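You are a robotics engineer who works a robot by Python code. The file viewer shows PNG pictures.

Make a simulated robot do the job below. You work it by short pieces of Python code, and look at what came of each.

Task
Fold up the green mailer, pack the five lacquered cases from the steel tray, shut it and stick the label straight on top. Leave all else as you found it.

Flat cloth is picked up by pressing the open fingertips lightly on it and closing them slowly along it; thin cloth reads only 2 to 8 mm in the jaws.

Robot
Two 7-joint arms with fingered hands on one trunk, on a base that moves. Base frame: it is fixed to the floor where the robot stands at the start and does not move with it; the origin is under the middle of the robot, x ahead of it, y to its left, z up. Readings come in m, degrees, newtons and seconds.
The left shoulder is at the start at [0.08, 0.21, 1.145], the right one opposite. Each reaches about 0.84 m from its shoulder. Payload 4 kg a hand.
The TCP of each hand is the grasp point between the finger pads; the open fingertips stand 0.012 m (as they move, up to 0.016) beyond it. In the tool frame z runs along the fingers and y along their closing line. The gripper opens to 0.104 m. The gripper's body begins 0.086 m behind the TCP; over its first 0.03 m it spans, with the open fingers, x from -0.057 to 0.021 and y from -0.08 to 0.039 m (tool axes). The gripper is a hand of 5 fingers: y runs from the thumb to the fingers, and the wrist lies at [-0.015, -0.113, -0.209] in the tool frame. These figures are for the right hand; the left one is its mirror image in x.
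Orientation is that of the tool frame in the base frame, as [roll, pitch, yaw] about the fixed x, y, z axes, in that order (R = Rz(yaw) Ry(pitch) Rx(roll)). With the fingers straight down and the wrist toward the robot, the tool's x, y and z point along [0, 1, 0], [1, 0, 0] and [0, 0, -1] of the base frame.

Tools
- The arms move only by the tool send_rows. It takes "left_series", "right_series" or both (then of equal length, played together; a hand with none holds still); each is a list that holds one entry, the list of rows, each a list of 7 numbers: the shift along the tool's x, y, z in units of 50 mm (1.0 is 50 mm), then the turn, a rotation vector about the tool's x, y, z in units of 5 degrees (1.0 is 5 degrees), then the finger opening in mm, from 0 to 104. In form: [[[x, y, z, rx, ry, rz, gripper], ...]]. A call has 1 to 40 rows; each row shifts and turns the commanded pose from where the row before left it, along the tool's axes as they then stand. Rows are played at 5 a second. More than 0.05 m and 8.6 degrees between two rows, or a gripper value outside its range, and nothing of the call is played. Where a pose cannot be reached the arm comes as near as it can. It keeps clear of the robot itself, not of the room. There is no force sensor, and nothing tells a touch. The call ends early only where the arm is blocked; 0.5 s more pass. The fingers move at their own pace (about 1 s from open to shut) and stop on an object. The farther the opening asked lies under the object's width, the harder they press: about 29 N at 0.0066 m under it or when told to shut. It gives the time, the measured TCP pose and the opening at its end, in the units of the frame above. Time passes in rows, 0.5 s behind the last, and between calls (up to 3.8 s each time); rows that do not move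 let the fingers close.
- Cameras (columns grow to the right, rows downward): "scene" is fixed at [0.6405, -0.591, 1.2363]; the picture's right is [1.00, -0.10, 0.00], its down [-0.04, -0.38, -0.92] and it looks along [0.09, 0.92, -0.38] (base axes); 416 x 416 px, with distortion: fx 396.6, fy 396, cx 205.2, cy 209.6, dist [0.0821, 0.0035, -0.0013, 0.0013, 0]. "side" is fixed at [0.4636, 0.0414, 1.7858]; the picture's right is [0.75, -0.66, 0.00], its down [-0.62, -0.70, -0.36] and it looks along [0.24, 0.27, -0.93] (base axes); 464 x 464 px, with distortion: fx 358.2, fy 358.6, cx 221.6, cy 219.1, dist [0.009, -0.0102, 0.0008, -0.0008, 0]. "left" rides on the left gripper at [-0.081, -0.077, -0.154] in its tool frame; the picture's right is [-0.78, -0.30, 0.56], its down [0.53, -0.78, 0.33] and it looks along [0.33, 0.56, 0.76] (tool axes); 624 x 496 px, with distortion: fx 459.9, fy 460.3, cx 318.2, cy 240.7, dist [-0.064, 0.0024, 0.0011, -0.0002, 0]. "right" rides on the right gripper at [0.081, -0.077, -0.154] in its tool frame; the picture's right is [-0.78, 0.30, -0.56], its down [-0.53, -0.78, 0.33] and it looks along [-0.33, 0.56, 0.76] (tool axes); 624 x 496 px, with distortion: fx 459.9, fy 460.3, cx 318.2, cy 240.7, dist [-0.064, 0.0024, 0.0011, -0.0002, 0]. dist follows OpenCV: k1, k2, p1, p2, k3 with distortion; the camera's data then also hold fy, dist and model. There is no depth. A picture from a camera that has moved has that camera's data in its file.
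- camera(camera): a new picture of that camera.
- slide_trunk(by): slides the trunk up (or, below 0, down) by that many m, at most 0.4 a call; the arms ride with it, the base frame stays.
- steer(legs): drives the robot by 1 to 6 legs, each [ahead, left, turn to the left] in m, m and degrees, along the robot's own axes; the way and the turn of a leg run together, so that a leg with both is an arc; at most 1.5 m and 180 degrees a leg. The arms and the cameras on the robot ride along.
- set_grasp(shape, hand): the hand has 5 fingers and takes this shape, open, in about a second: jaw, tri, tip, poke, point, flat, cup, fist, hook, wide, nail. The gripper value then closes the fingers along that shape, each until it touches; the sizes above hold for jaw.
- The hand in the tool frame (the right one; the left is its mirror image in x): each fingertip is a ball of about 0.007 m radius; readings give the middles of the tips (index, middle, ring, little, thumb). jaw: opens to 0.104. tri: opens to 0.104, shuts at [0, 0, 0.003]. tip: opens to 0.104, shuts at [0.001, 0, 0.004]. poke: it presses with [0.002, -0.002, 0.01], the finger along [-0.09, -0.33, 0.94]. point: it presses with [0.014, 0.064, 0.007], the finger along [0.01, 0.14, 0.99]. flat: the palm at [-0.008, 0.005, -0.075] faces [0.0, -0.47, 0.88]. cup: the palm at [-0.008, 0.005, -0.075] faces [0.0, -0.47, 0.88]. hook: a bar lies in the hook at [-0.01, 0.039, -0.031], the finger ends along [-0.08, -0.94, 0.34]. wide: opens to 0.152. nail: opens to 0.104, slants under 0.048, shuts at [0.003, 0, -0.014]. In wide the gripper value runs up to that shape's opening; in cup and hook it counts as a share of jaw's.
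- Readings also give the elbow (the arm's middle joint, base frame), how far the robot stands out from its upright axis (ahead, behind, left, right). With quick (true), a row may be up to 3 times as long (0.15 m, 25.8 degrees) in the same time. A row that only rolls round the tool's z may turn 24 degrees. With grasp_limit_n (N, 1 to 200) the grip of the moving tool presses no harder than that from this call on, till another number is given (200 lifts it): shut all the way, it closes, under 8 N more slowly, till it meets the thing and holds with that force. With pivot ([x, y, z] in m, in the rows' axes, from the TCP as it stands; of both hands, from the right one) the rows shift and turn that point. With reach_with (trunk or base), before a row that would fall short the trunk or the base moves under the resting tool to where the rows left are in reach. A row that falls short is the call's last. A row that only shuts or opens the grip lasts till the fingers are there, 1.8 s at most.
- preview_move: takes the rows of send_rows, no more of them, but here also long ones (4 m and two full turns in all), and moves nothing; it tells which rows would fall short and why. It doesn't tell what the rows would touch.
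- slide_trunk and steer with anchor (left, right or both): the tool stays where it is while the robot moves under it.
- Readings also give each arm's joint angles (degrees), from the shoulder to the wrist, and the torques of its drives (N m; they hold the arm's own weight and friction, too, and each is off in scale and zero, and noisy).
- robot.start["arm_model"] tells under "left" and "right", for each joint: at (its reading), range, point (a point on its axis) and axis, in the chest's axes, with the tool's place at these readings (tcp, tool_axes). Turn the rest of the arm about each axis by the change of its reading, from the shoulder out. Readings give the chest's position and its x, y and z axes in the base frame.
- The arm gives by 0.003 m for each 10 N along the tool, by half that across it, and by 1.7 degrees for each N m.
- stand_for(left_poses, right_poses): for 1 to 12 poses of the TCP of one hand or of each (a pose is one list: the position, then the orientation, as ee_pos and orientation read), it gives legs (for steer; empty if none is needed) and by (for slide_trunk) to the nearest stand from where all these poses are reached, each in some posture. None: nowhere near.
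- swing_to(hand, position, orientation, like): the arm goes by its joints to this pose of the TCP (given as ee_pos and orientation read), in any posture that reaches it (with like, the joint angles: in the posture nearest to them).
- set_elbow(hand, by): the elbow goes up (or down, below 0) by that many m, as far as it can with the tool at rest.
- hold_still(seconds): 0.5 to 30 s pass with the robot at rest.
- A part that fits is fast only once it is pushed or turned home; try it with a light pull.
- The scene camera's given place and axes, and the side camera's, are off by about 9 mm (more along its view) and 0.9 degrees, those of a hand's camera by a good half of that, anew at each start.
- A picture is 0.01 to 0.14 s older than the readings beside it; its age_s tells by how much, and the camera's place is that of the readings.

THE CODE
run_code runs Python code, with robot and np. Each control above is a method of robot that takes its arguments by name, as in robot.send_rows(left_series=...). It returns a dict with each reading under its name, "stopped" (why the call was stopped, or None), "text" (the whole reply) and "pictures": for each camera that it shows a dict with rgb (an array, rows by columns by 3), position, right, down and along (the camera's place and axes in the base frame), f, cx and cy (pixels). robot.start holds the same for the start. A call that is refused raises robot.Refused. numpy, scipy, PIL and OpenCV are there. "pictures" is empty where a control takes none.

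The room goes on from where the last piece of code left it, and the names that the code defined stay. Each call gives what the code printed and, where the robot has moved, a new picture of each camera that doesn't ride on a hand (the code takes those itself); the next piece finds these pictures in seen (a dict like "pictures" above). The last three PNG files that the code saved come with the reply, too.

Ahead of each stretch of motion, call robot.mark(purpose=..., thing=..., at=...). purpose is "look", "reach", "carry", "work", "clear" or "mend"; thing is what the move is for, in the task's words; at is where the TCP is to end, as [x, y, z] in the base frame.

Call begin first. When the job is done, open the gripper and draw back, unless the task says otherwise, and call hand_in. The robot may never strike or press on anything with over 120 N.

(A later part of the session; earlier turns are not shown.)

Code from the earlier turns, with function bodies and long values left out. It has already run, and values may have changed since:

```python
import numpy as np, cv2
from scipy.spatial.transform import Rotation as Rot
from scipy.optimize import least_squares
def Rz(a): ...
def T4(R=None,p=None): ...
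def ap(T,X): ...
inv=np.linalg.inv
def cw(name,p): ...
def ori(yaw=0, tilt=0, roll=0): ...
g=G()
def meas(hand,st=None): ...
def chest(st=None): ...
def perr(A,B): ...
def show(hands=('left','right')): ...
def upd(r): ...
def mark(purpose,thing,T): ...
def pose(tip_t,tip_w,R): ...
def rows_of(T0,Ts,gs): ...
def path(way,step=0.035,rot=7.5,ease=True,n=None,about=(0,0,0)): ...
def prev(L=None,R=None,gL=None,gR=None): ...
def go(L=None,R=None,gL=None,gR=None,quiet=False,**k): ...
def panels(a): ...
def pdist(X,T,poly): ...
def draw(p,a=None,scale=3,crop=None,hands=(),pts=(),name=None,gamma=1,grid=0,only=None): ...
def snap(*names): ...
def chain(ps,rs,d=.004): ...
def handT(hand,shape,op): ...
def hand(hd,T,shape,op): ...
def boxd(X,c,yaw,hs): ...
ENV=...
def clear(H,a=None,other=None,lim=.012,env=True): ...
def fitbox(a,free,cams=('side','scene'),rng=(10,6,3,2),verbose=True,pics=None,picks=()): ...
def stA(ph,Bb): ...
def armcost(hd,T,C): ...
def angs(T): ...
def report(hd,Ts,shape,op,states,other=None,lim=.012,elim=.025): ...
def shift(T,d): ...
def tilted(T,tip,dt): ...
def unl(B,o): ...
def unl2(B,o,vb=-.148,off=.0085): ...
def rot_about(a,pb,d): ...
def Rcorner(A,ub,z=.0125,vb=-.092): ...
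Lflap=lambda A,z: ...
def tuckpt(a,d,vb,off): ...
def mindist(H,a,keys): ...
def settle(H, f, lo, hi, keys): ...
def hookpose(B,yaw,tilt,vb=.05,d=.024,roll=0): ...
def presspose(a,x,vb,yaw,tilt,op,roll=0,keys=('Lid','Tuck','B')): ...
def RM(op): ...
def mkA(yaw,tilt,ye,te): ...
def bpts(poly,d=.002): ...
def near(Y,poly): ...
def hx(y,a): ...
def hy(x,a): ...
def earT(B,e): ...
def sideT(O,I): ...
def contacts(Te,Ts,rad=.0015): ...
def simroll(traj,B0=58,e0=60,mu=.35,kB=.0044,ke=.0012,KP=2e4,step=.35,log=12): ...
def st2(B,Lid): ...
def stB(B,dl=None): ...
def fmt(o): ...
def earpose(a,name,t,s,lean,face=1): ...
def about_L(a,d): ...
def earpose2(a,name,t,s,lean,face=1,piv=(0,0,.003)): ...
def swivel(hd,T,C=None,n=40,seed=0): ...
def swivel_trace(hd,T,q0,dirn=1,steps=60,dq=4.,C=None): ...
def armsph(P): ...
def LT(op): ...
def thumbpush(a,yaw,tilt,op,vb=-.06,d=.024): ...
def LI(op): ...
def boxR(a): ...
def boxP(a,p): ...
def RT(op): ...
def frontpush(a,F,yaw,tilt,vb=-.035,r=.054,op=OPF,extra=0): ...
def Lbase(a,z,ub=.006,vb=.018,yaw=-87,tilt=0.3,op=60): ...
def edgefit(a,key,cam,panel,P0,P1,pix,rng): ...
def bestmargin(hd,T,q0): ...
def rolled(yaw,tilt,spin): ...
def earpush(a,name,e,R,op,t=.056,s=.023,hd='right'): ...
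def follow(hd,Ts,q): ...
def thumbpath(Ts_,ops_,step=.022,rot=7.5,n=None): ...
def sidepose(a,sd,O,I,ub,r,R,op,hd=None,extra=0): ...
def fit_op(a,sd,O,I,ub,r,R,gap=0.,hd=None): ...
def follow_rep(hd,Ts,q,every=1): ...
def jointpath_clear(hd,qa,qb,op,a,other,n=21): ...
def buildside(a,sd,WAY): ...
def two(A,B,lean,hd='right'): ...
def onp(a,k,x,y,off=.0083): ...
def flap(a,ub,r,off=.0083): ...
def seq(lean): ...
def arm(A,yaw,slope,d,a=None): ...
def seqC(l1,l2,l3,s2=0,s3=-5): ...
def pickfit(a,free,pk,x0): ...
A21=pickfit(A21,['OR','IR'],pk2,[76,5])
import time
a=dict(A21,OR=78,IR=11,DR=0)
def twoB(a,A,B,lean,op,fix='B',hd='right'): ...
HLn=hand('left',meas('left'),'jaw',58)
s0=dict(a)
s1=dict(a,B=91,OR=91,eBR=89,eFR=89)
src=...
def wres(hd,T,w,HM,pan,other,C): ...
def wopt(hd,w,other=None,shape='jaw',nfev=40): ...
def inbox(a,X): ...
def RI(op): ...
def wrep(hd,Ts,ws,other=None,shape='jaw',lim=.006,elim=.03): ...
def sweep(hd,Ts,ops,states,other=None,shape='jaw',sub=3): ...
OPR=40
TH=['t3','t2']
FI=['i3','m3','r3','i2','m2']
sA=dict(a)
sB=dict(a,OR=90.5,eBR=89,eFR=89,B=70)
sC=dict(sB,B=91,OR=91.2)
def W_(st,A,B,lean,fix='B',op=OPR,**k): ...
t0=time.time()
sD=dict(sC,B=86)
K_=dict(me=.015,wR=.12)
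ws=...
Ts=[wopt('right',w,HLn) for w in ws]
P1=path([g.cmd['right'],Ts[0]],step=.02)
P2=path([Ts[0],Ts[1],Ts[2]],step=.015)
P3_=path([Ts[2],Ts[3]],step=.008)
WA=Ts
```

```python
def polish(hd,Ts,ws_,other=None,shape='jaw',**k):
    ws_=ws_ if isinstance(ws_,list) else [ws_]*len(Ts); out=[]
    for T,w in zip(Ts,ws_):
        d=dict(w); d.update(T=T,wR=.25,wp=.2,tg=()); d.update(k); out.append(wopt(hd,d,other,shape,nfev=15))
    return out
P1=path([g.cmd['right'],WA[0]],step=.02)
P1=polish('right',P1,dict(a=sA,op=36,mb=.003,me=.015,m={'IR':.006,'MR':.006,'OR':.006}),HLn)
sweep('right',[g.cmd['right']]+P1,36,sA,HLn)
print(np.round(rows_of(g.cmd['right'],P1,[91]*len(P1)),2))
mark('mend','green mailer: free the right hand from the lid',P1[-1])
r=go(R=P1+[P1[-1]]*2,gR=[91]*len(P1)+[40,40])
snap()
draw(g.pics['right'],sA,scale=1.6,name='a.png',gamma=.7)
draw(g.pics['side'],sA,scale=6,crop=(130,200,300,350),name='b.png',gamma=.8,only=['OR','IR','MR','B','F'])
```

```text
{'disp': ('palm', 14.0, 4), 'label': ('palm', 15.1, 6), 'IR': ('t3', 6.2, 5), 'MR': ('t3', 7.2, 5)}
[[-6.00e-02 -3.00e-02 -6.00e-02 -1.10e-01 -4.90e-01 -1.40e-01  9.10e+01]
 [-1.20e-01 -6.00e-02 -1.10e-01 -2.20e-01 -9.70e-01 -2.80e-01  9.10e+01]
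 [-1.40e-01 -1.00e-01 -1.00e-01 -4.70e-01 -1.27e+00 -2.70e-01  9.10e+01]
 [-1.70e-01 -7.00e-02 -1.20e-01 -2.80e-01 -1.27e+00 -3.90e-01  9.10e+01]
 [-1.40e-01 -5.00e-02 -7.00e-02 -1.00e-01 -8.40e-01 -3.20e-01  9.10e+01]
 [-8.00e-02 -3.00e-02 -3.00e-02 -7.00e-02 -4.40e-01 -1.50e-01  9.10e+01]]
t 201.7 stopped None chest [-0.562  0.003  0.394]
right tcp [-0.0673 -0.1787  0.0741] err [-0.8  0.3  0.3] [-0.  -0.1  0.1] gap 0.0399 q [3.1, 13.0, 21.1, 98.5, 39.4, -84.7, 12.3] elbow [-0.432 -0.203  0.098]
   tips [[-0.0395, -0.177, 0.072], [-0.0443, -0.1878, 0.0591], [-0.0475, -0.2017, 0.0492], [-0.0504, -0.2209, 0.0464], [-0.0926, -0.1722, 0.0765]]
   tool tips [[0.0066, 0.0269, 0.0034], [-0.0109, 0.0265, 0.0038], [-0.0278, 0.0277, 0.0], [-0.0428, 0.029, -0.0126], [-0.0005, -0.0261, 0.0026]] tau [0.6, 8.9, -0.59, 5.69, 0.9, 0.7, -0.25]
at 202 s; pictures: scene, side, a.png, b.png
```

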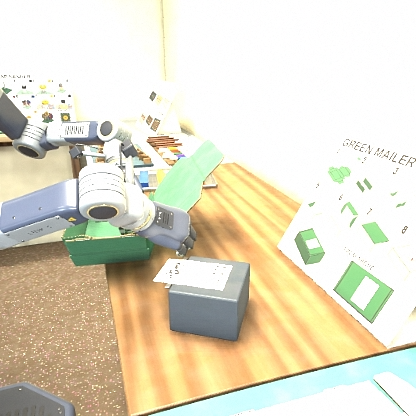

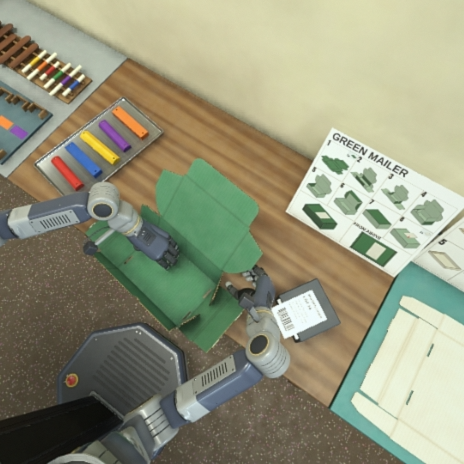

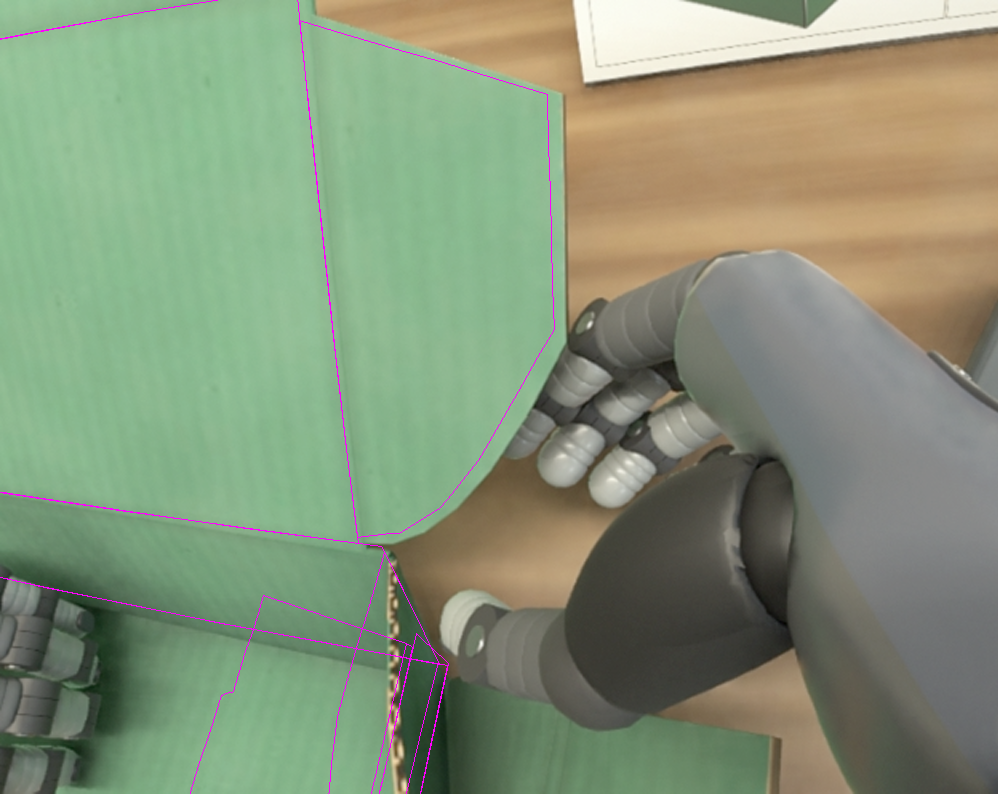

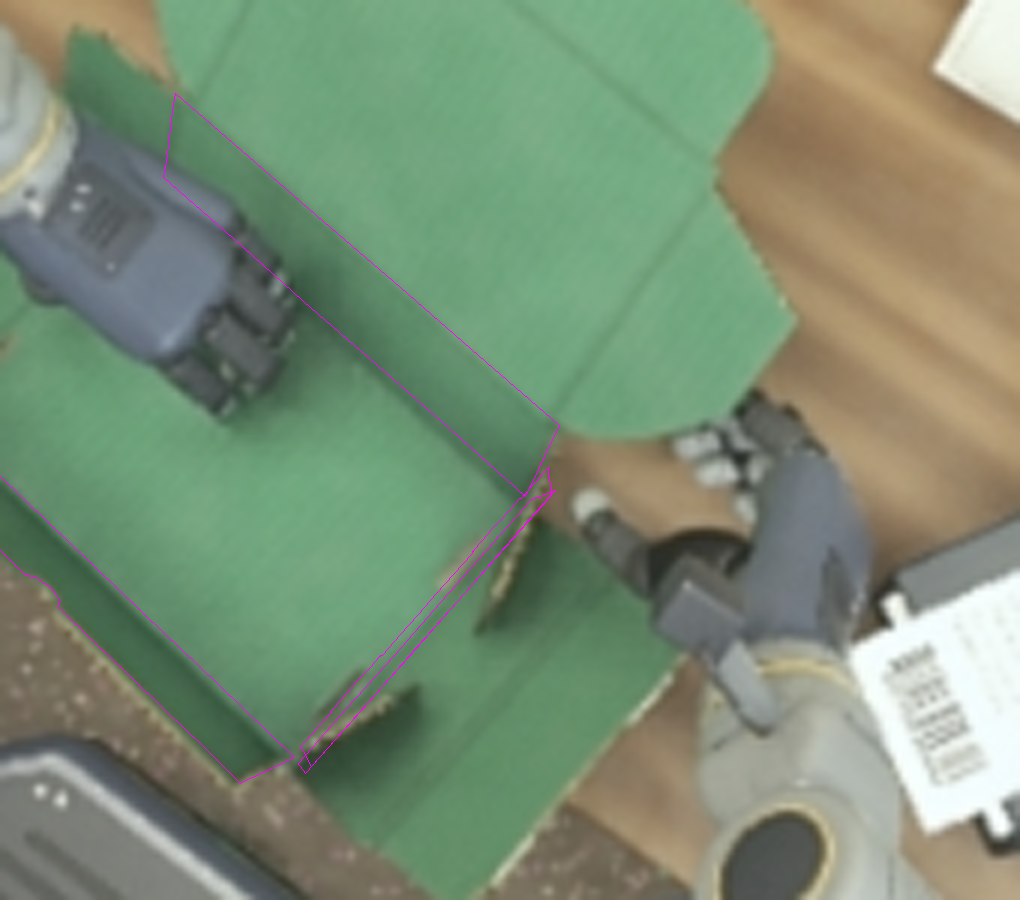

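```python
draw(g.pics['side'],None,scale=10,crop=(165,260,265,360),name='a.png',gamma=.8,grid=10)
draw(g.pics['scene'],None,scale=8,crop=(55,195,185,285),name='b.png',gamma=1.3,grid=10)
draw(g.pics['left'],dict(sA,OR=38,IR=8,eBR=65,eFR=65),scale=1.6,name='c.png',gamma=.7)
```

```text
at 202 s; pictures: a.png, b.png, c.png
```

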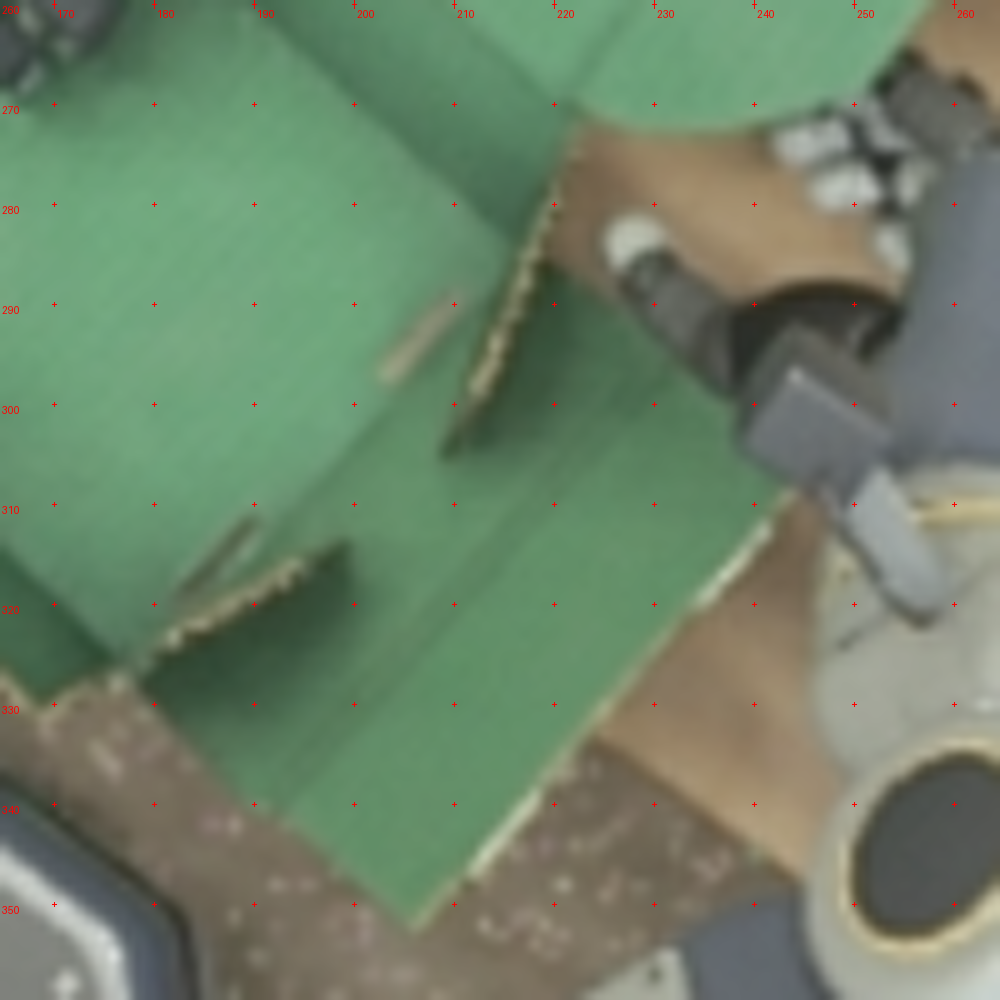

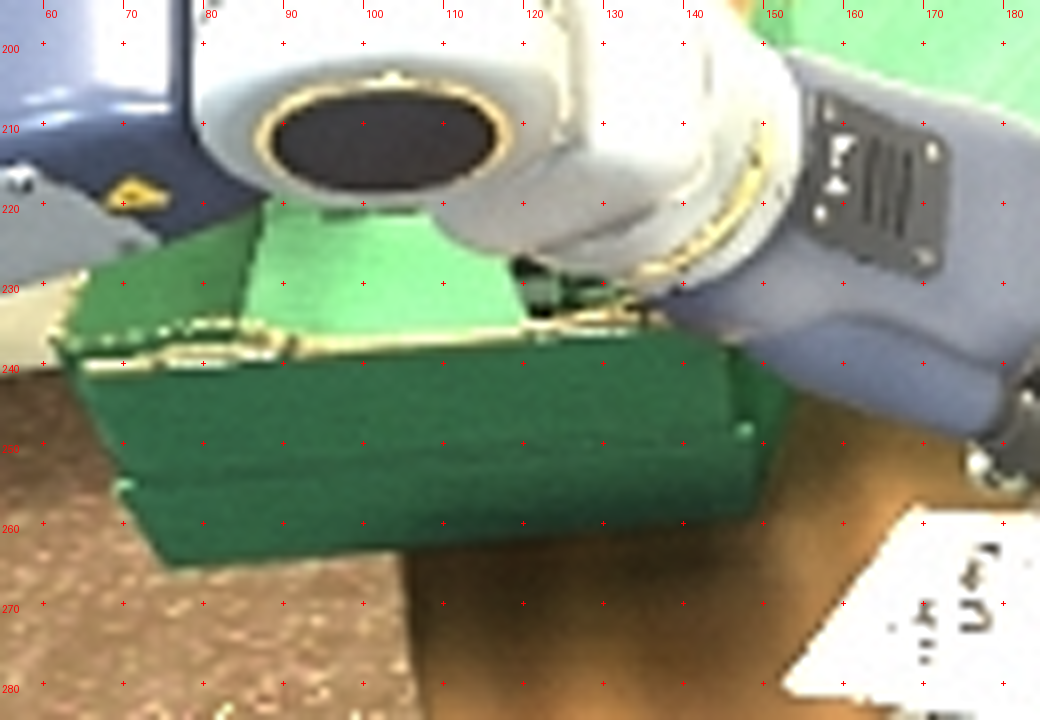

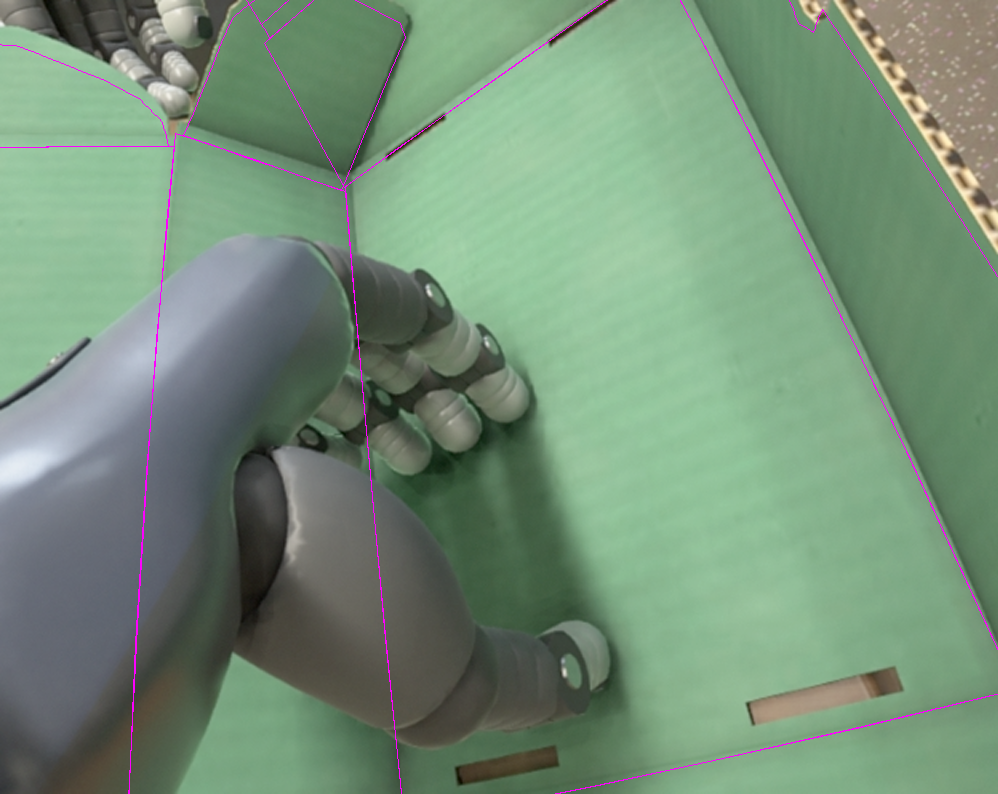

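```python
pk=[('side','IR',(-.0687,-.261),(206,352.5)),('scene','IR',(-.0687,-.261),(64.7,240.3)),('scene','OR',(-.0755,-.1875),(69,255.5)),('scene','OR',(.0755,-.1875),(148.5,249.2)),
    ('side','eBR',(.081,-.185),(208.6,305.2)),('side','eFR',(-.081,-.185),(199.5,313.8))]
a=pickfit(dict(A21),['OR','IR','eBR','eFR'],pk,[35,8,65,65])
a=fitbox(a,['u','v','yaw','OR','IR','B','Lid','F','DR','Tuck'],rng=(3,2,2),picks=pk)
A22=dict(a)
HRn=hand('right',meas('right'),'jaw',40); print(clear(HRn,a,lim=.03))
draw(g.pics['side'],a,scale=6,crop=(130,200,300,360),name='a.png',gamma=.8)
draw(g.pics['right'],a,scale=1.6,name='b.png',gamma=.7,hands=[HRn])
draw(g.pics['scene'],a,scale=5,crop=(50,130,250,300),name='c.png',gamma=1.3,hands=[HRn])
```

```text
{'OR': np.float64(43.5), 'IR': np.float64(6.0), 'eBR': np.float64(68.7), 'eFR': np.float64(69.2)} [ 2.  -1.8  3.8 -0.1  2.9  0.4  2.6 -0.8  0.4 -1.   1.6 -0.8]
fit {'u': (-155.0, 0.2), 'v': (-15.3, 0.2), 'yaw': (-7.7, 0.1), 'OR': (43.5, 0.4), 'IR': (8.4, 0.8), 'B': (68.1, 0.4), 'Lid': (-22.3, 0.6), 'F': (74.7, 0.3), 'DR': (3.1, 0.6), 'Tuck': (-2.7, 0.9)} [('side', 266, 0.53), ('scene', 172, 1.03)]
{'eBR': ('t3', 15.1), 'OR': ('t3', 28.0), 'MR': ('t3', 27.8), 'IR': ('t0', 11.0), 'DR': ('i1', 11.4), 'disp': ('l1', 15.7), 'label': ('palm', 15.3)}
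at 202 s; pictures: a.png, b.png, c.png
```

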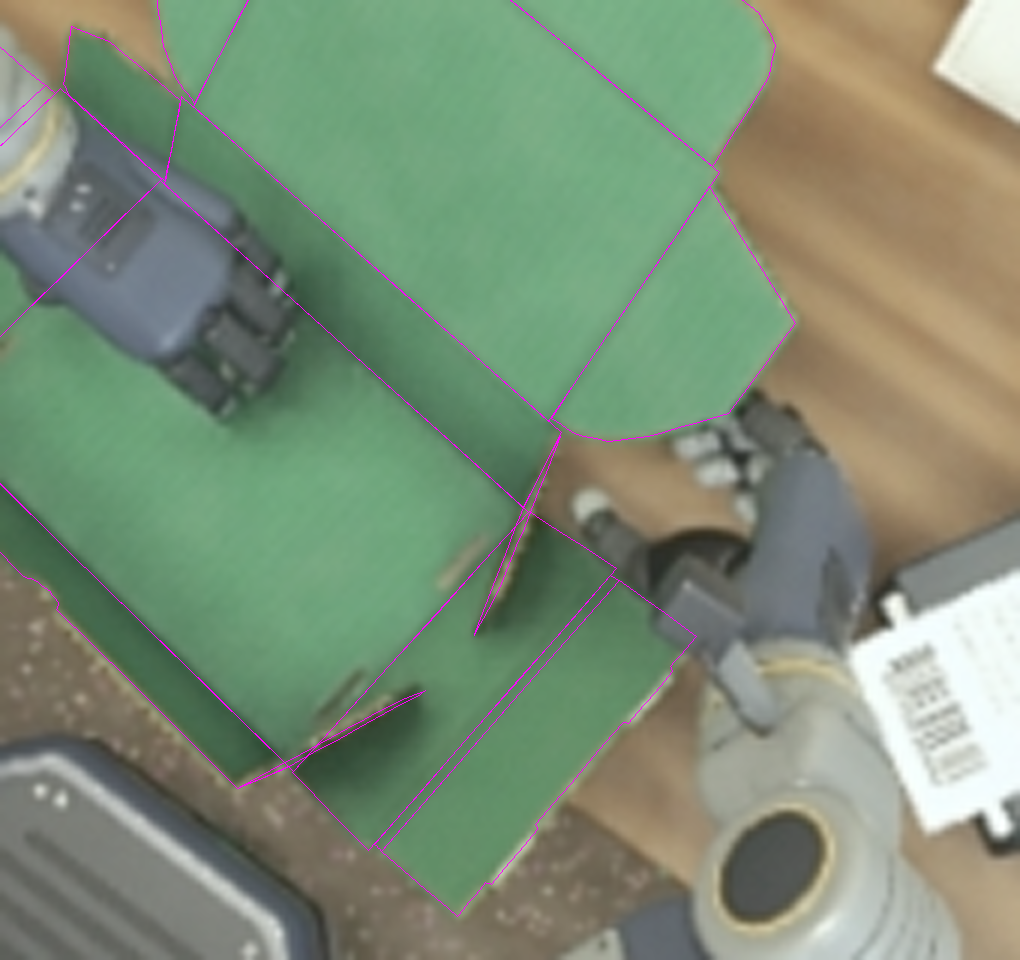

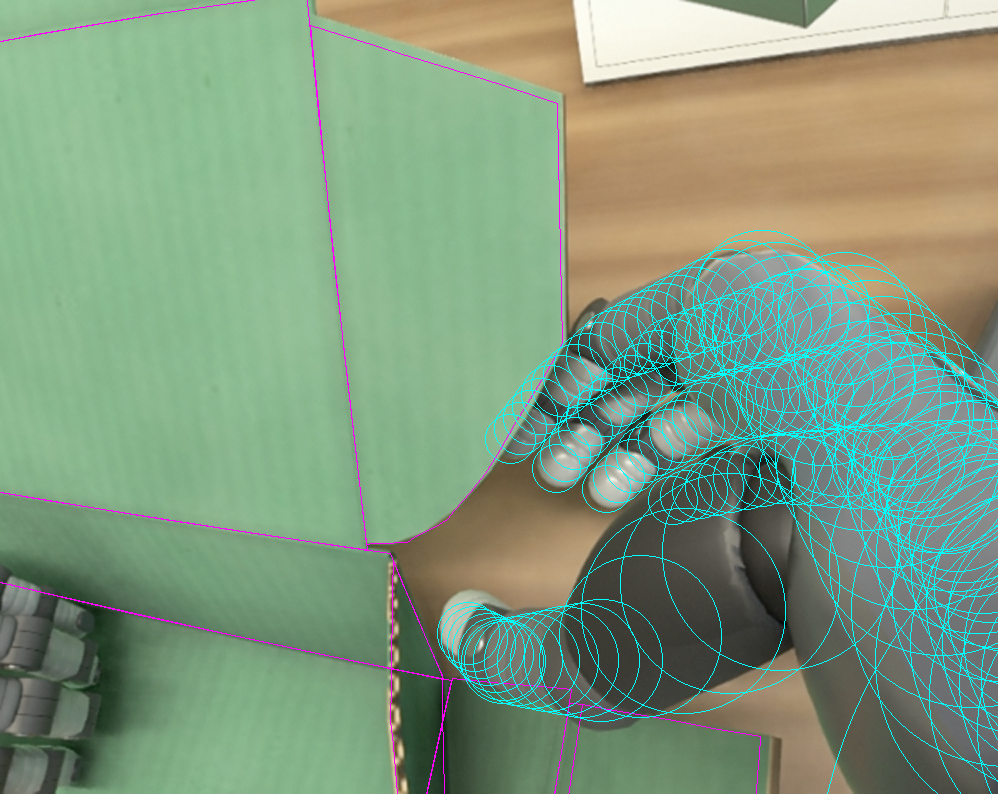

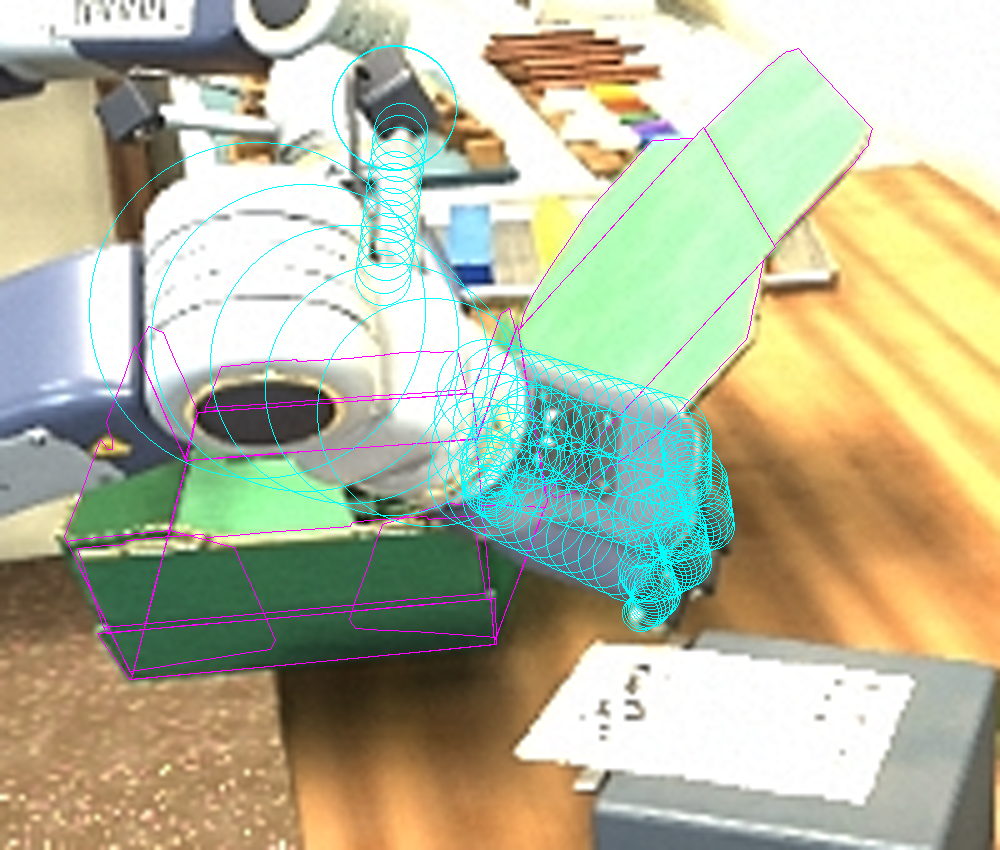

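```python
t0=time.time()
for mu in (.5,1.):
  for B0 in (62,68,74,80):
    o=simroll([(44,8),(91,12),(91,178)],B0=B0,e0=67,mu=mu,step=.5,log=24)
    print(mu,B0,o)
print(time.time()-t0)
```

```text
0.5 62 [(44, 8, 62, 67, 0), (68, 10, 61, 77, np.float64(0.3)), (91, 13, 61, 91, np.float64(3.9)), (91, 37, 61, 95, np.float64(1.4)), (91, 61, 62, 100, np.float64(5.1)), (91, 85, 62, 104, np.float64(30.0)), (91, 109, 64, 106, np.float64(29.8)), (91, 133, 65, 106, np.float64(29.9)), (91, 157, 65, 101, np.float64(30.0)), (91, 178, 65, 99, np.float64(30.0))]
0.5 68 [(44, 8, 68, 67, 0), (68, 10, 66, 79, np.float64(0.3)), (91, 13, 66, 91, np.float64(1.1)), (91, 37, 66, 93, np.float64(1.3)), (91, 61, 67, 98, np.float64(4.4)), (91, 85, 68, 100, np.float64(29.8)), (91, 109, 74, 100, np.float64(30.0)), (91, 133, 73, 98, np.float64(29.9)), (91, 157, 73, 101, np.float64(30.0)), (91, 178, 74, 102, np.float64(30.0))]
0.5 74 [(44, 8, 73, 68, np.float64(28.9)), (68, 10, 70, 80, np.float64(29.9)), (91, 13, 70, 91, np.float64(3.5)), (91, 37, 70, 92, np.float64(0.9)), (91, 61, 71, 95, np.float64(3.3)), (91, 85, 72, 97, np.float64(27.4)), (91, 109, 73, 97, np.float64(30.0)), (91, 133, 74, 101, np.float64(30.0)), (91, 157, 74, 96, np.float64(30.0)), (91, 178, 76, 93, np.float64(30.0))]
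0.5 80 [(44, 8, 79, 68, np.float64(29.2)), (68, 10, 72, 81, np.float64(30.0)), (91, 13, 74, 90, np.float64(1.0)), (91, 37, 74, 91, np.float64(0.7)), (91, 61, 75, 93, np.float64(0.9)), (91, 85, 76, 94, np.float64(1.2)), (91, 109, 77, 95, np.float64(11.7)), (91, 133, 78, 96, np.float64(27.5)), (91, 157, 78, 94, np.float64(30.0)), (91, 178, 79, 93, np.float64(29.9))]
1.0 62 [(44, 8, 62, 67, 0), (68, 10, 59, 76, np.float64(0.4)), (91, 13, 58, 91, np.float64(0.6)), (91, 37, 58, 95, np.float64(2.5)), (91, 61, 58, 98, np.float64(30.0)), (91, 85, 58, 100, np.float64(30.0)), (91, 109, 58, 101, np.float64(30.0)), (91, 133, 59, 101, np.float64(29.4)), (91, 157, 59, 101, np.float64(30.0)), (91, 178, 59, 104, np.float64(30.0))]
1.0 68 [(44, 8, 68, 67, 0), (68, 10, 63, 78, np.float64(0.4)), (91, 13, 63, 91, np.float64(1.7)), (91, 37, 63, 94, np.float64(2.3)), (91, 61, 63, 97, np.float64(26.6)), (91, 85, 63, 98, np.float64(30.0)), (91, 109, 63, 99, np.float64(29.8)), (91, 133, 64, 99, np.float64(29.9)), (91, 157, 64, 100, np.float64(29.9)), (91, 178, 64, 95, np.float64(30.0))]
1.0 74 [(44, 8, 73, 68, np.float64(28.9)), (68, 10, 78, 66, np.float64(30.0)), (91, 13, 73, 90, np.float64(30.0)), (91, 37, 73, 92, np.float64(0.9)), (91, 61, 73, 93, np.float64(1.4)), (91, 85, 74, 95, np.float64(15.7)), (91, 109, 74, 96, np.float64(29.8)), (91, 133, 74, 98, np.float64(30.0)), (91, 157, 75, 100, np.float64(30.0)), (91, 178, 76, 102, np.float64(29.9))]
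1.0 80 [(44, 8, 79, 68, np.float64(29.2)), (68, 10, 71, 81, np.float64(30.0)), (91, 13, 71, 90, np.float64(4.4)), (91, 37, 72, 92, np.float64(0.8)), (91, 61, 72, 94, np.float64(4.3)), (91, 85, 72, 95, np.float64(25.6)), (91, 109, 73, 96, np.float64(30.0)), (91, 133, 73, 98, np.float64(30.0)), (91, 157, 74, 100, np.float64(30.0)), (91, 178, 74, 99, np.float64(29.9))]
23.584304094314575
at 202 s; pictures: none, as the robot has not moved
```

```python
a=dict(A22)
def stO(a,O,I=10,**k):
    b=dict(a,OR=O,IR=I); e=float(np.interp(O,[44,60,75,91],[69,75,82,90])); b['eBR']=b['eFR']=e; b.update(k); return b
IX=['i3']
K_=dict(me=.02,wR=.15)
def WI(st,ub,z,lean,yaw,dep=0,op=OPR,pan=('OR',),v0=-.15,**k):
    R=boxR(st)@ori(yaw,0,lean); T=pose(RI(op),boxP(st,[ub,v0,z]),R)
    d=dict(a=st,op=op,T=T,tg=[(RI(op),[ub,0,z],[1,0,1])],touch=[(IX,p,dep) for p in pan],may=[(FI,['OR','MR','IR','eFR','eBR'])],wp=0); d.update(K_); d.update(k); return d
print(angs(g.cmd['right']),angs(WA[3]))
ws=[WI(stO(a,44,8),-.040,.082,58,-18,-.010,pan=('IR',),v0=-.22),
    WI(stO(a,60,14),-.045,.070,58,-18,0,pan=('IR',),v0=-.17),
    WI(stO(a,76,10,F=71),-.052,.060,58,-18,0,v0=-.14),
    WI(stO(a,91.3,9,F=69),-.057,.055,58,-18,.0012,v0=-.125)]
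Ts=[wopt('right',w,HLn) for w in ws]
wrep('right',Ts,ws,HLn)
T0=g.cmd['right']
V1=shift(T0,boxR(a)@[0.002,-.012,.055]); V2=pose(RI(40),boxP(a,[.035,-.232,.150]),boxR(a)@ori(-20,-5,54)); V3=pose(RI(40),boxP(a,[-.03,-.240,.112]),Ts[0][:3,:3])
P1=path([T0,V1,V2,V3,Ts[0]],step=.03)
sweep('right',[T0]+P1,40,a,HLn)
P2=path(Ts,step=.014)
follow_rep('right',P1+P2,g.st['right_joint angles'],2)
print(len(P1),len(P2)); WL=Ts
print(perr(meas('left'),g.cmd['left']))
```

```text
(-22, -15, 47) (-1, -11, 54)
0 (-26, 0, 58) th [ -94 -204   78] ix [ -40 -217   82] {}
1 (-25, 0, 58) th [ -99 -152   65] ix [ -45 -164   70] {'MR': ('i3', 1.7), 'IR': ('i3', 0.0)}
2 (-26, 0, 58) th [-106 -128   56] ix [ -52 -141   60] {'OR': ('i3', 0.0), 'MR': ('i3', 2.4)}
3 (-26, 0, 58) th [-111 -110   51] ix [ -57 -123   55] {'eFR': ('i3', 0.6), 'OR': ('i3', -1.2)}
{'disp': ('l1', 14.9, 0), 'label': ('palm', 15.1, 0), 'DR': ('i2', -8.5, 2)}
0 [  4.  15.  20. 100.  39. -87.  14.] 0.0 28 [-0.43 -0.21  0.1 ]
2 [  9.  19.  17. 103.  39. -94.  18.] 0.0 21 [-0.4  -0.22  0.1 ]
4 [ 14.  10.  21. 114.  46. -93.  18.] 0.0 22 [-0.45 -0.21  0.1 ]
6 [ 19.  -4.  28. 124.  57. -91.  14.] 0.0 23 [-0.52 -0.19  0.1 ]
8 [ 24. -21.  31. 126.  71. -84.   2.] 0.0 21 [-0.59 -0.15  0.12]
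10 [ 28. -31.  26. 122.  76. -76.  -9.] 0.0 25 [-0.63 -0.12  0.14]
12 [ 29. -34.  22. 122.  75. -72. -12.] 0.0 25 [-0.64 -0.11  0.15]
14 [ 30. -37.  17. 123.  74. -68. -13.] 0.0 24 [-0.65 -0.11  0.17]
16 [ 31. -41.  11. 123.  73. -63. -15.] 0.0 24 [-0.66 -0.1   0.18]
18 [ 33. -44.   6. 123.  71. -59. -18.] 0.0 22 [-0.67 -0.09  0.19]
20 [ 34. -48.   1. 123.  70. -55. -21.] 0.0 18 [-0.68 -0.08  0.21]
12 10
(array([-2.3, -2.8, 10.1]), array([ 0.4,  0. , -0.3]))
at 202 s; pictures: none, as the robot has not moved
```

```python
T0=g.cmd['right']
w0=dict(a=a,op=40,mb=.006,me=.014)
def ixp(p,R): return pose(RI(40),boxP(a,p),R)
R_a=T0[:3,:3]
print(inbox(a,ap(T0,RI(40))))
Vs=[ixp([.138,-.165,.088],R_a),ixp([.135,-.190,.115],R_a),ixp([.10,-.215,.140],boxR(a)@ori(-15,-10,52)),ixp([.03,-.235,.146],boxR(a)@ori(-15,-5,55)),ixp([-.03,-.240,.112],WL[0][:3,:3])]
Vs=polish('right',Vs,w0,HLn)
wrep('right',Vs,[w0]*5,HLn,lim=.012)
P1=path([T0]+Vs+[WL[0]],step=.028)
sweep('right',[T0]+P1,40,a,HLn); print(len(P1))
P2=path(WL,step=.014)
r=prev(R=P1+P2)
for q,m,el in swivel('right',WL[-1],n=30)[::3]: print(q.round(0),round(m),el.round(2))
```

```text
[ 0.13683753 -0.14507936  0.07081739]
0 (-22, -14, 46) th [  83 -166   95] ix [ 138 -164   89] {'DR': ('i3', 7.7), 'disp': ('l1', 13.8), 'label': ('l1', 22.1)}
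1 (-22, -15, 47) th [  80 -192  121] ix [ 135 -190  115] {'disp': ('l3', 20.5), 'label': ('l2', 25.8)}
2 (-23, -10, 52) th [  45 -213  142] ix [ 100 -215  140] {}
3 (-23, -5, 55) th [ -25 -229  145] ix [  30 -235  146] {}
4 (-26, 0, 58) th [ -84 -227  108] ix [ -30 -240  112] {'IR': ('t3', 11.3)}
{'disp': ('l1', 13.7, 2), 'label': ('palm', 15.1, 0), 'DR': ('i3', 7.1, 2)}
13
preview: every row is in reach
right fingertips at the last pose, as now bent (base frame): [[0.451, 0.17, 0.876], [0.449, 0.161, 0.862], [0.447, 0.149, 0.849], [0.444, 0.131, 0.843], [0.397, 0.178, 0.871]]
[-45. -59.  15. 123. 113.   8. -26.] 7 [-0.68 -0.39  0.25]
[-40. -58.  14. 123. -48.  -4. 132.] 8 [-0.69 -0.38  0.25]
[ -34.  -56.   14.  123. -148.    3. -131.] 10 [-0.7  -0.35  0.24]
[-26. -55.  13. 123.  68.  -9.  10.] 11 [-0.72 -0.32  0.24]
[  6. -50.   7. 123.  75. -34. -13.] 16 [-0.72 -0.18  0.22]
[ 75. -51.  -9. 123.  58. -83. -37.] 15 [-0.55  0.03  0.22]
at 202 s; pictures: scene, side
```

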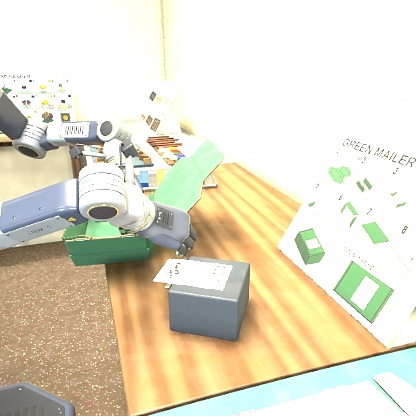

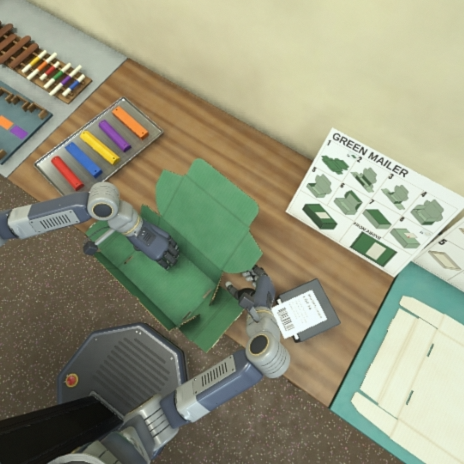

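```python
for l in g.log[-8:]:
    if 'left_ee_pos' in l: print(l['time'],meas('left',l)[:3,3].round(4),chest(l)[:3,3].round(4),np.round(l['left_joint torques'],1))
for n,p,l in g.hist[-10:]:
    if 'left_ee_pos' in l: print(n,l['time'],meas('left',l)[:3,3].round(4),meas('right',l)[:3,3].round(4), cw(n,p)['position'].round(4))
print(g.cmd['left'][:3,3])
print(g.st['text'][:1500])
```

```text
178.5 [-0.1292  0.0409  0.0131] [-0.5606  0.0017  0.3939] [-0.6  4.1 -1.9 -1.1 -1.2 -0.5 -0.3]
180.6 [-0.1293  0.041   0.0131] [-0.5611  0.0018  0.3939] [-0.5  4.3 -2.  -0.9 -1.1 -0.7 -0.2]
184.2 [-0.1293  0.041   0.0131] [-0.561   0.0017  0.3938] [-0.5  4.  -1.8 -1.2 -1.  -0.6 -0.2]
188.1 [-0.1295  0.041   0.0131] [-0.5614  0.0019  0.394 ] [-1.   4.2 -1.8 -0.9 -1.1 -0.7 -0.2]
190.4 [-0.1295  0.0411  0.0131] [-0.561   0.002   0.3935] [-0.5  4.  -2.  -1.2 -1.2 -0.6 -0.2]
193.9 [-0.1291  0.0411  0.0131] [-0.5613  0.0029  0.3956] [-0.4  4.  -2.  -1.4 -1.1 -0.7 -0.3]
198.1 [-0.1291  0.0409  0.0131] [-0.56    0.0016  0.3944] [-0.3  3.9 -1.9 -1.6 -1.2 -0.6 -0.3]
201.7 [-0.1325  0.039   0.0134] [-0.5617  0.0027  0.3944] [ 0.6  5.5 -0.8 -1.9 -2.  -0.3 -0.4]
side 198.1 [-0.1291  0.0409  0.0131] [-0.0388 -0.147   0.0889] [-0.2437 -0.2571  0.963 ]
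left 198.1 [-0.1291  0.0409  0.0131] [-0.0388 -0.147   0.0889] [-0.2125  0.1125  0.1701]
side 198.1 [-0.1291  0.0409  0.0131] [-0.0388 -0.147   0.0889] [-0.2437 -0.2571  0.963 ]
scene 198.1 [-0.1291  0.0409  0.0131] [-0.0388 -0.147   0.0889] [-0.2079 -0.903   0.4112]
left 198.1 [-0.1291  0.0409  0.0131] [-0.0388 -0.147   0.0889] [-0.2125  0.1125  0.1701]
right 198.1 [-0.1291  0.0409  0.0131] [-0.0388 -0.147   0.0889] [-0.0897 -0.2681  0.2295]
side 201.7 [-0.1325  0.039   0.0134] [-0.0673 -0.1787  0.0741] [-0.2437 -0.2571  0.963 ]
scene 201.7 [-0.1325  0.039   0.0134] [-0.0673 -0.1787  0.0741] [-0.2079 -0.903   0.4112]
left 201.7 [-0.1325  0.039   0.0134] [-0.0673 -0.1787  0.0741] [-0.2125  0.1126  0.1701]
right 201.7 [-0.1325  0.039   0.0134] [-0.0673 -0.1787  0.0741] [-0.124  -0.2294  0.2537]
[-0.13017914  0.0417836   0.00330621]
time: 201.7
left_ee_pos: [0.5058, 0.356, 0.8344]
left_orientation: [-179.9, 0.0, 14.8]
left_finger_gap: 0.0579
left_shape: jaw
left_fingertips: [[-0.0056, 0.036, 0.0041], [0.011, 0.0374, 0.0034], [0.0272, 0.0369, -0.0003], [0.0421, 0.04, -0.012], [-0.0016, -0.0358, 0.0026]]
left_joint angles: [40.0, 44.9, -80.1, 88.1, 71.8, -70.5, -49.9]
left_joint torques: [0.62, 5.48, -0.81, -1.91, -1.97, -0.28, -0.35]
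left_elbow: [0.2397, 0.6262, 0.9998]
right_ee_pos: [0.6185, 0.1586, 0.8951]
right_orientation: [-165.6, -46.6, 81.5]
right_finger_gap: 0.0399
right_shape: jaw
right_fingertips: [[0.0066, 0.0269, 0.0034], [-0.0109, 0.0265, 0.0038], [-0.0278, 0.0277, 0.0], [-0.0428, 0.029, -0.0126], [-0.0005, -0.0261, 0.0026]]
right_joint angles: [3.1, 13.0, 21.1, 98.5, 39.4, -84.7, 12.3]
right_joint torques: [0.6, 8.9, -0.59, 5.69, 0.9, 0.7, -0.25]
right_elbow: [0.269, 0.0525, 0.9194]
right joints allow a turn about the tool's z of: [60.0, -170.0]
trunk travel left (down, up): [-0.59, 0.25]
robot x, y, heading: [0.0979, 0.2265, 13.1]
stands out: [0.555, 0.27, 0.436, 0.384]
chest position: [0.0959, 0.2237, 1.2154]
chest axes: [[0.9748, 0.2229, 0.0002], [-0.2229, 0.9748, 0.0005], [-0.0001, -0.0005, 1.0]]
at 202 s; pictures: none, as the robot has not moved
```

```python
r=robot.camera(camera='left'); print(r['text'][:600]); print([k for k in r])
upd(robot.hold_still(seconds=0.5)); show()
snap()
print(g.pics['left']['position'])
b=fitbox(a,['u','v','yaw','OR','IR','B','Lid','F','DR','Tuck'],rng=(3,2,2))
draw(g.pics['left'],b,scale=1.6,name='a.png',gamma=.7)
```

```text
taken
['stopped', 'text', 'taken', 'pictures']
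t 202.2 stopped None chest [-0.562  0.003  0.394]
left tcp [-0.1325  0.0391  0.0134] err [-2.3 -2.7 10.1] [ 0.4  0.  -0.3] gap 0.0579 q [40.0, 44.9, -80.1, 88.1, 71.8, -70.5, -49.9] elbow [-0.331  0.362  0.179]
   tips [[-0.137, 0.003, 0.0092], [-0.1204, 0.0021, 0.0099], [-0.1042, 0.0031, 0.0136], [-0.0892, 0.0004, 0.0253], [-0.1352, 0.0749, 0.0109]]
   tool tips [[-0.0056, 0.036, 0.0041], [0.011, 0.0374, 0.0034], [0.0272, 0.0369, -0.0003], [0.0421, 0.04, -0.012], [-0.0016, -0.0358, 0.0026]] tau [0.92, 5.45, -0.84, -2.3, -2.0, -0.29, -0.34]
right tcp [-0.0673 -0.1787  0.074 ] err [-0.8  0.3  0.2] [-0.  -0.1  0.1] gap 0.0391 q [3.1, 13.0, 21.1, 98.5, 39.4, -84.7, 12.3] elbow [-0.432 -0.203  0.098]
   tips [[-0.0395, -0.177, 0.0719], [-0.0443, -0.1878, 0.059], [-0.0475, -0.2017, 0.0491], [-0.0504, -0.2209, 0.0463], [-0.0945, -0.1717, 0.0773]]
   tool tips [[0.0066, 0.0269, 0.0034], [-0.0109, 0.0265, 0.0038], [-0.0278, 0.0277, 0.0], [-0.0428, 0.029, -0.0126], [0.0, -0.0282, 0.0023]] tau [0.5, 8.96, -0.35, 5.68, 0.89, 0.72, -0.27]
[-0.21247876  0.11256678  0.17006869]
fit {'u': (-154.7, 0.3), 'v': (-15.3, 0.3), 'yaw': (-7.7, 0.1), 'OR': (41.4, 1.1), 'IR': (12.6, 1.9), 'B': (68.6, 0.4), 'Lid': (-22.9, 0.6), 'F': (74.4, 0.3), 'DR': (3.1, 0.7), 'Tuck': (-2.6, 1.0)} [('side', 266, 0.55), ('scene', 179, 1.01)]
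at 202 s; pictures: scene, side, a.png
```

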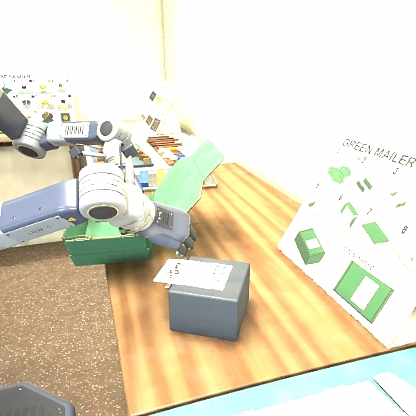

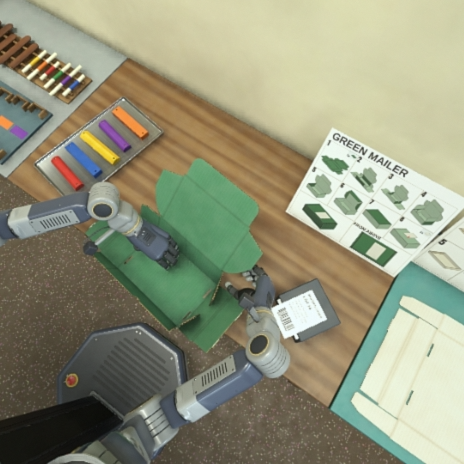

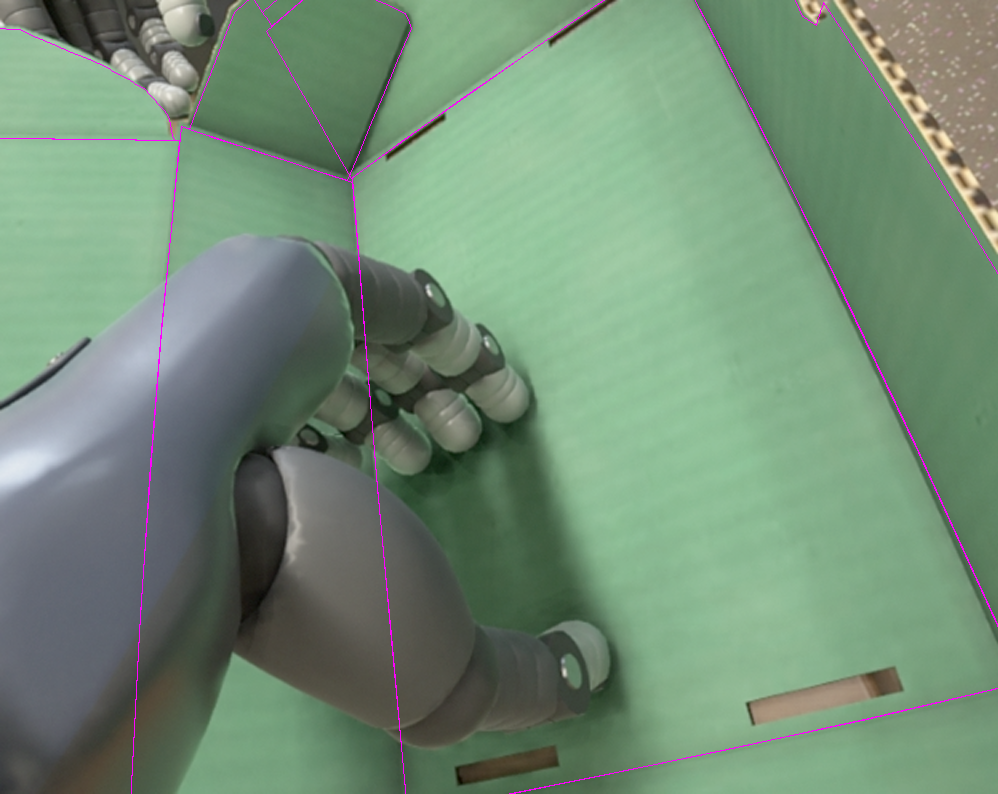

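```python
Lc=shift(g.cmd['left'],[-.0025,-.003,-.0035])
mark('reach','green mailer: right side wall',P1[-1])
r=go(L=path([g.cmd['left'],Lc],n=4,ease=False),R=P1)
S_free=g.st
snap('side','right')
draw(g.pics['right'],a,scale=1.4,name='a.png',gamma=.7)
```

```text
t 206.2 stopped None chest [-0.562  0.002  0.393]
left tcp [-0.1329  0.038   0.0144] err [-0.2 -0.8 14.6] [ 0.4 -0.3  0. ] gap 0.058 q [39.9, 44.6, -80.2, 88.5, 71.1, -70.2, -49.3] elbow [-0.333  0.363  0.176]
   tips [[-0.137, 0.0031, 0.0115], [-0.1206, 0.0023, 0.0113], [-0.1044, 0.0021, 0.0148], [-0.0894, -0.0005, 0.0266], [-0.1342, 0.076, 0.0114]]
   tool tips [[-0.0054, 0.0347, 0.0028], [0.011, 0.0361, 0.0031], [0.0272, 0.0369, -0.0003], [0.0421, 0.04, -0.012], [0.0, -0.038, 0.0031]] tau [-0.42, 3.3, -3.27, -2.54, -1.68, -1.07, -0.26]
right tcp [-0.2504 -0.2194  0.0795] err [ 0.3 -0.3  0.5] [ 0.2 -0.3  0.2] gap 0.0391 q [15.8, -36.4, 29.8, 121.5, 80.4, -65.9, -10.0] elbow [-0.664 -0.145  0.16 ]
   tips [[-0.2234, -0.2253, 0.0834], [-0.2275, -0.2331, 0.0683], [-0.2316, -0.2446, 0.0559], [-0.2384, -0.2619, 0.0498], [-0.275, -0.2055, 0.0782]]
   tool tips [[0.0066, 0.0269, 0.0034], [-0.0109, 0.0265, 0.0038], [-0.0278, 0.0277, 0.0], [-0.0428, 0.029, -0.0126], [0.0, -0.0282, 0.0023]] tau [-0.01, -0.05, 0.5, 5.71, 1.05, 0.26, -0.18]
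at 206 s; pictures: scene, side, a.png
```

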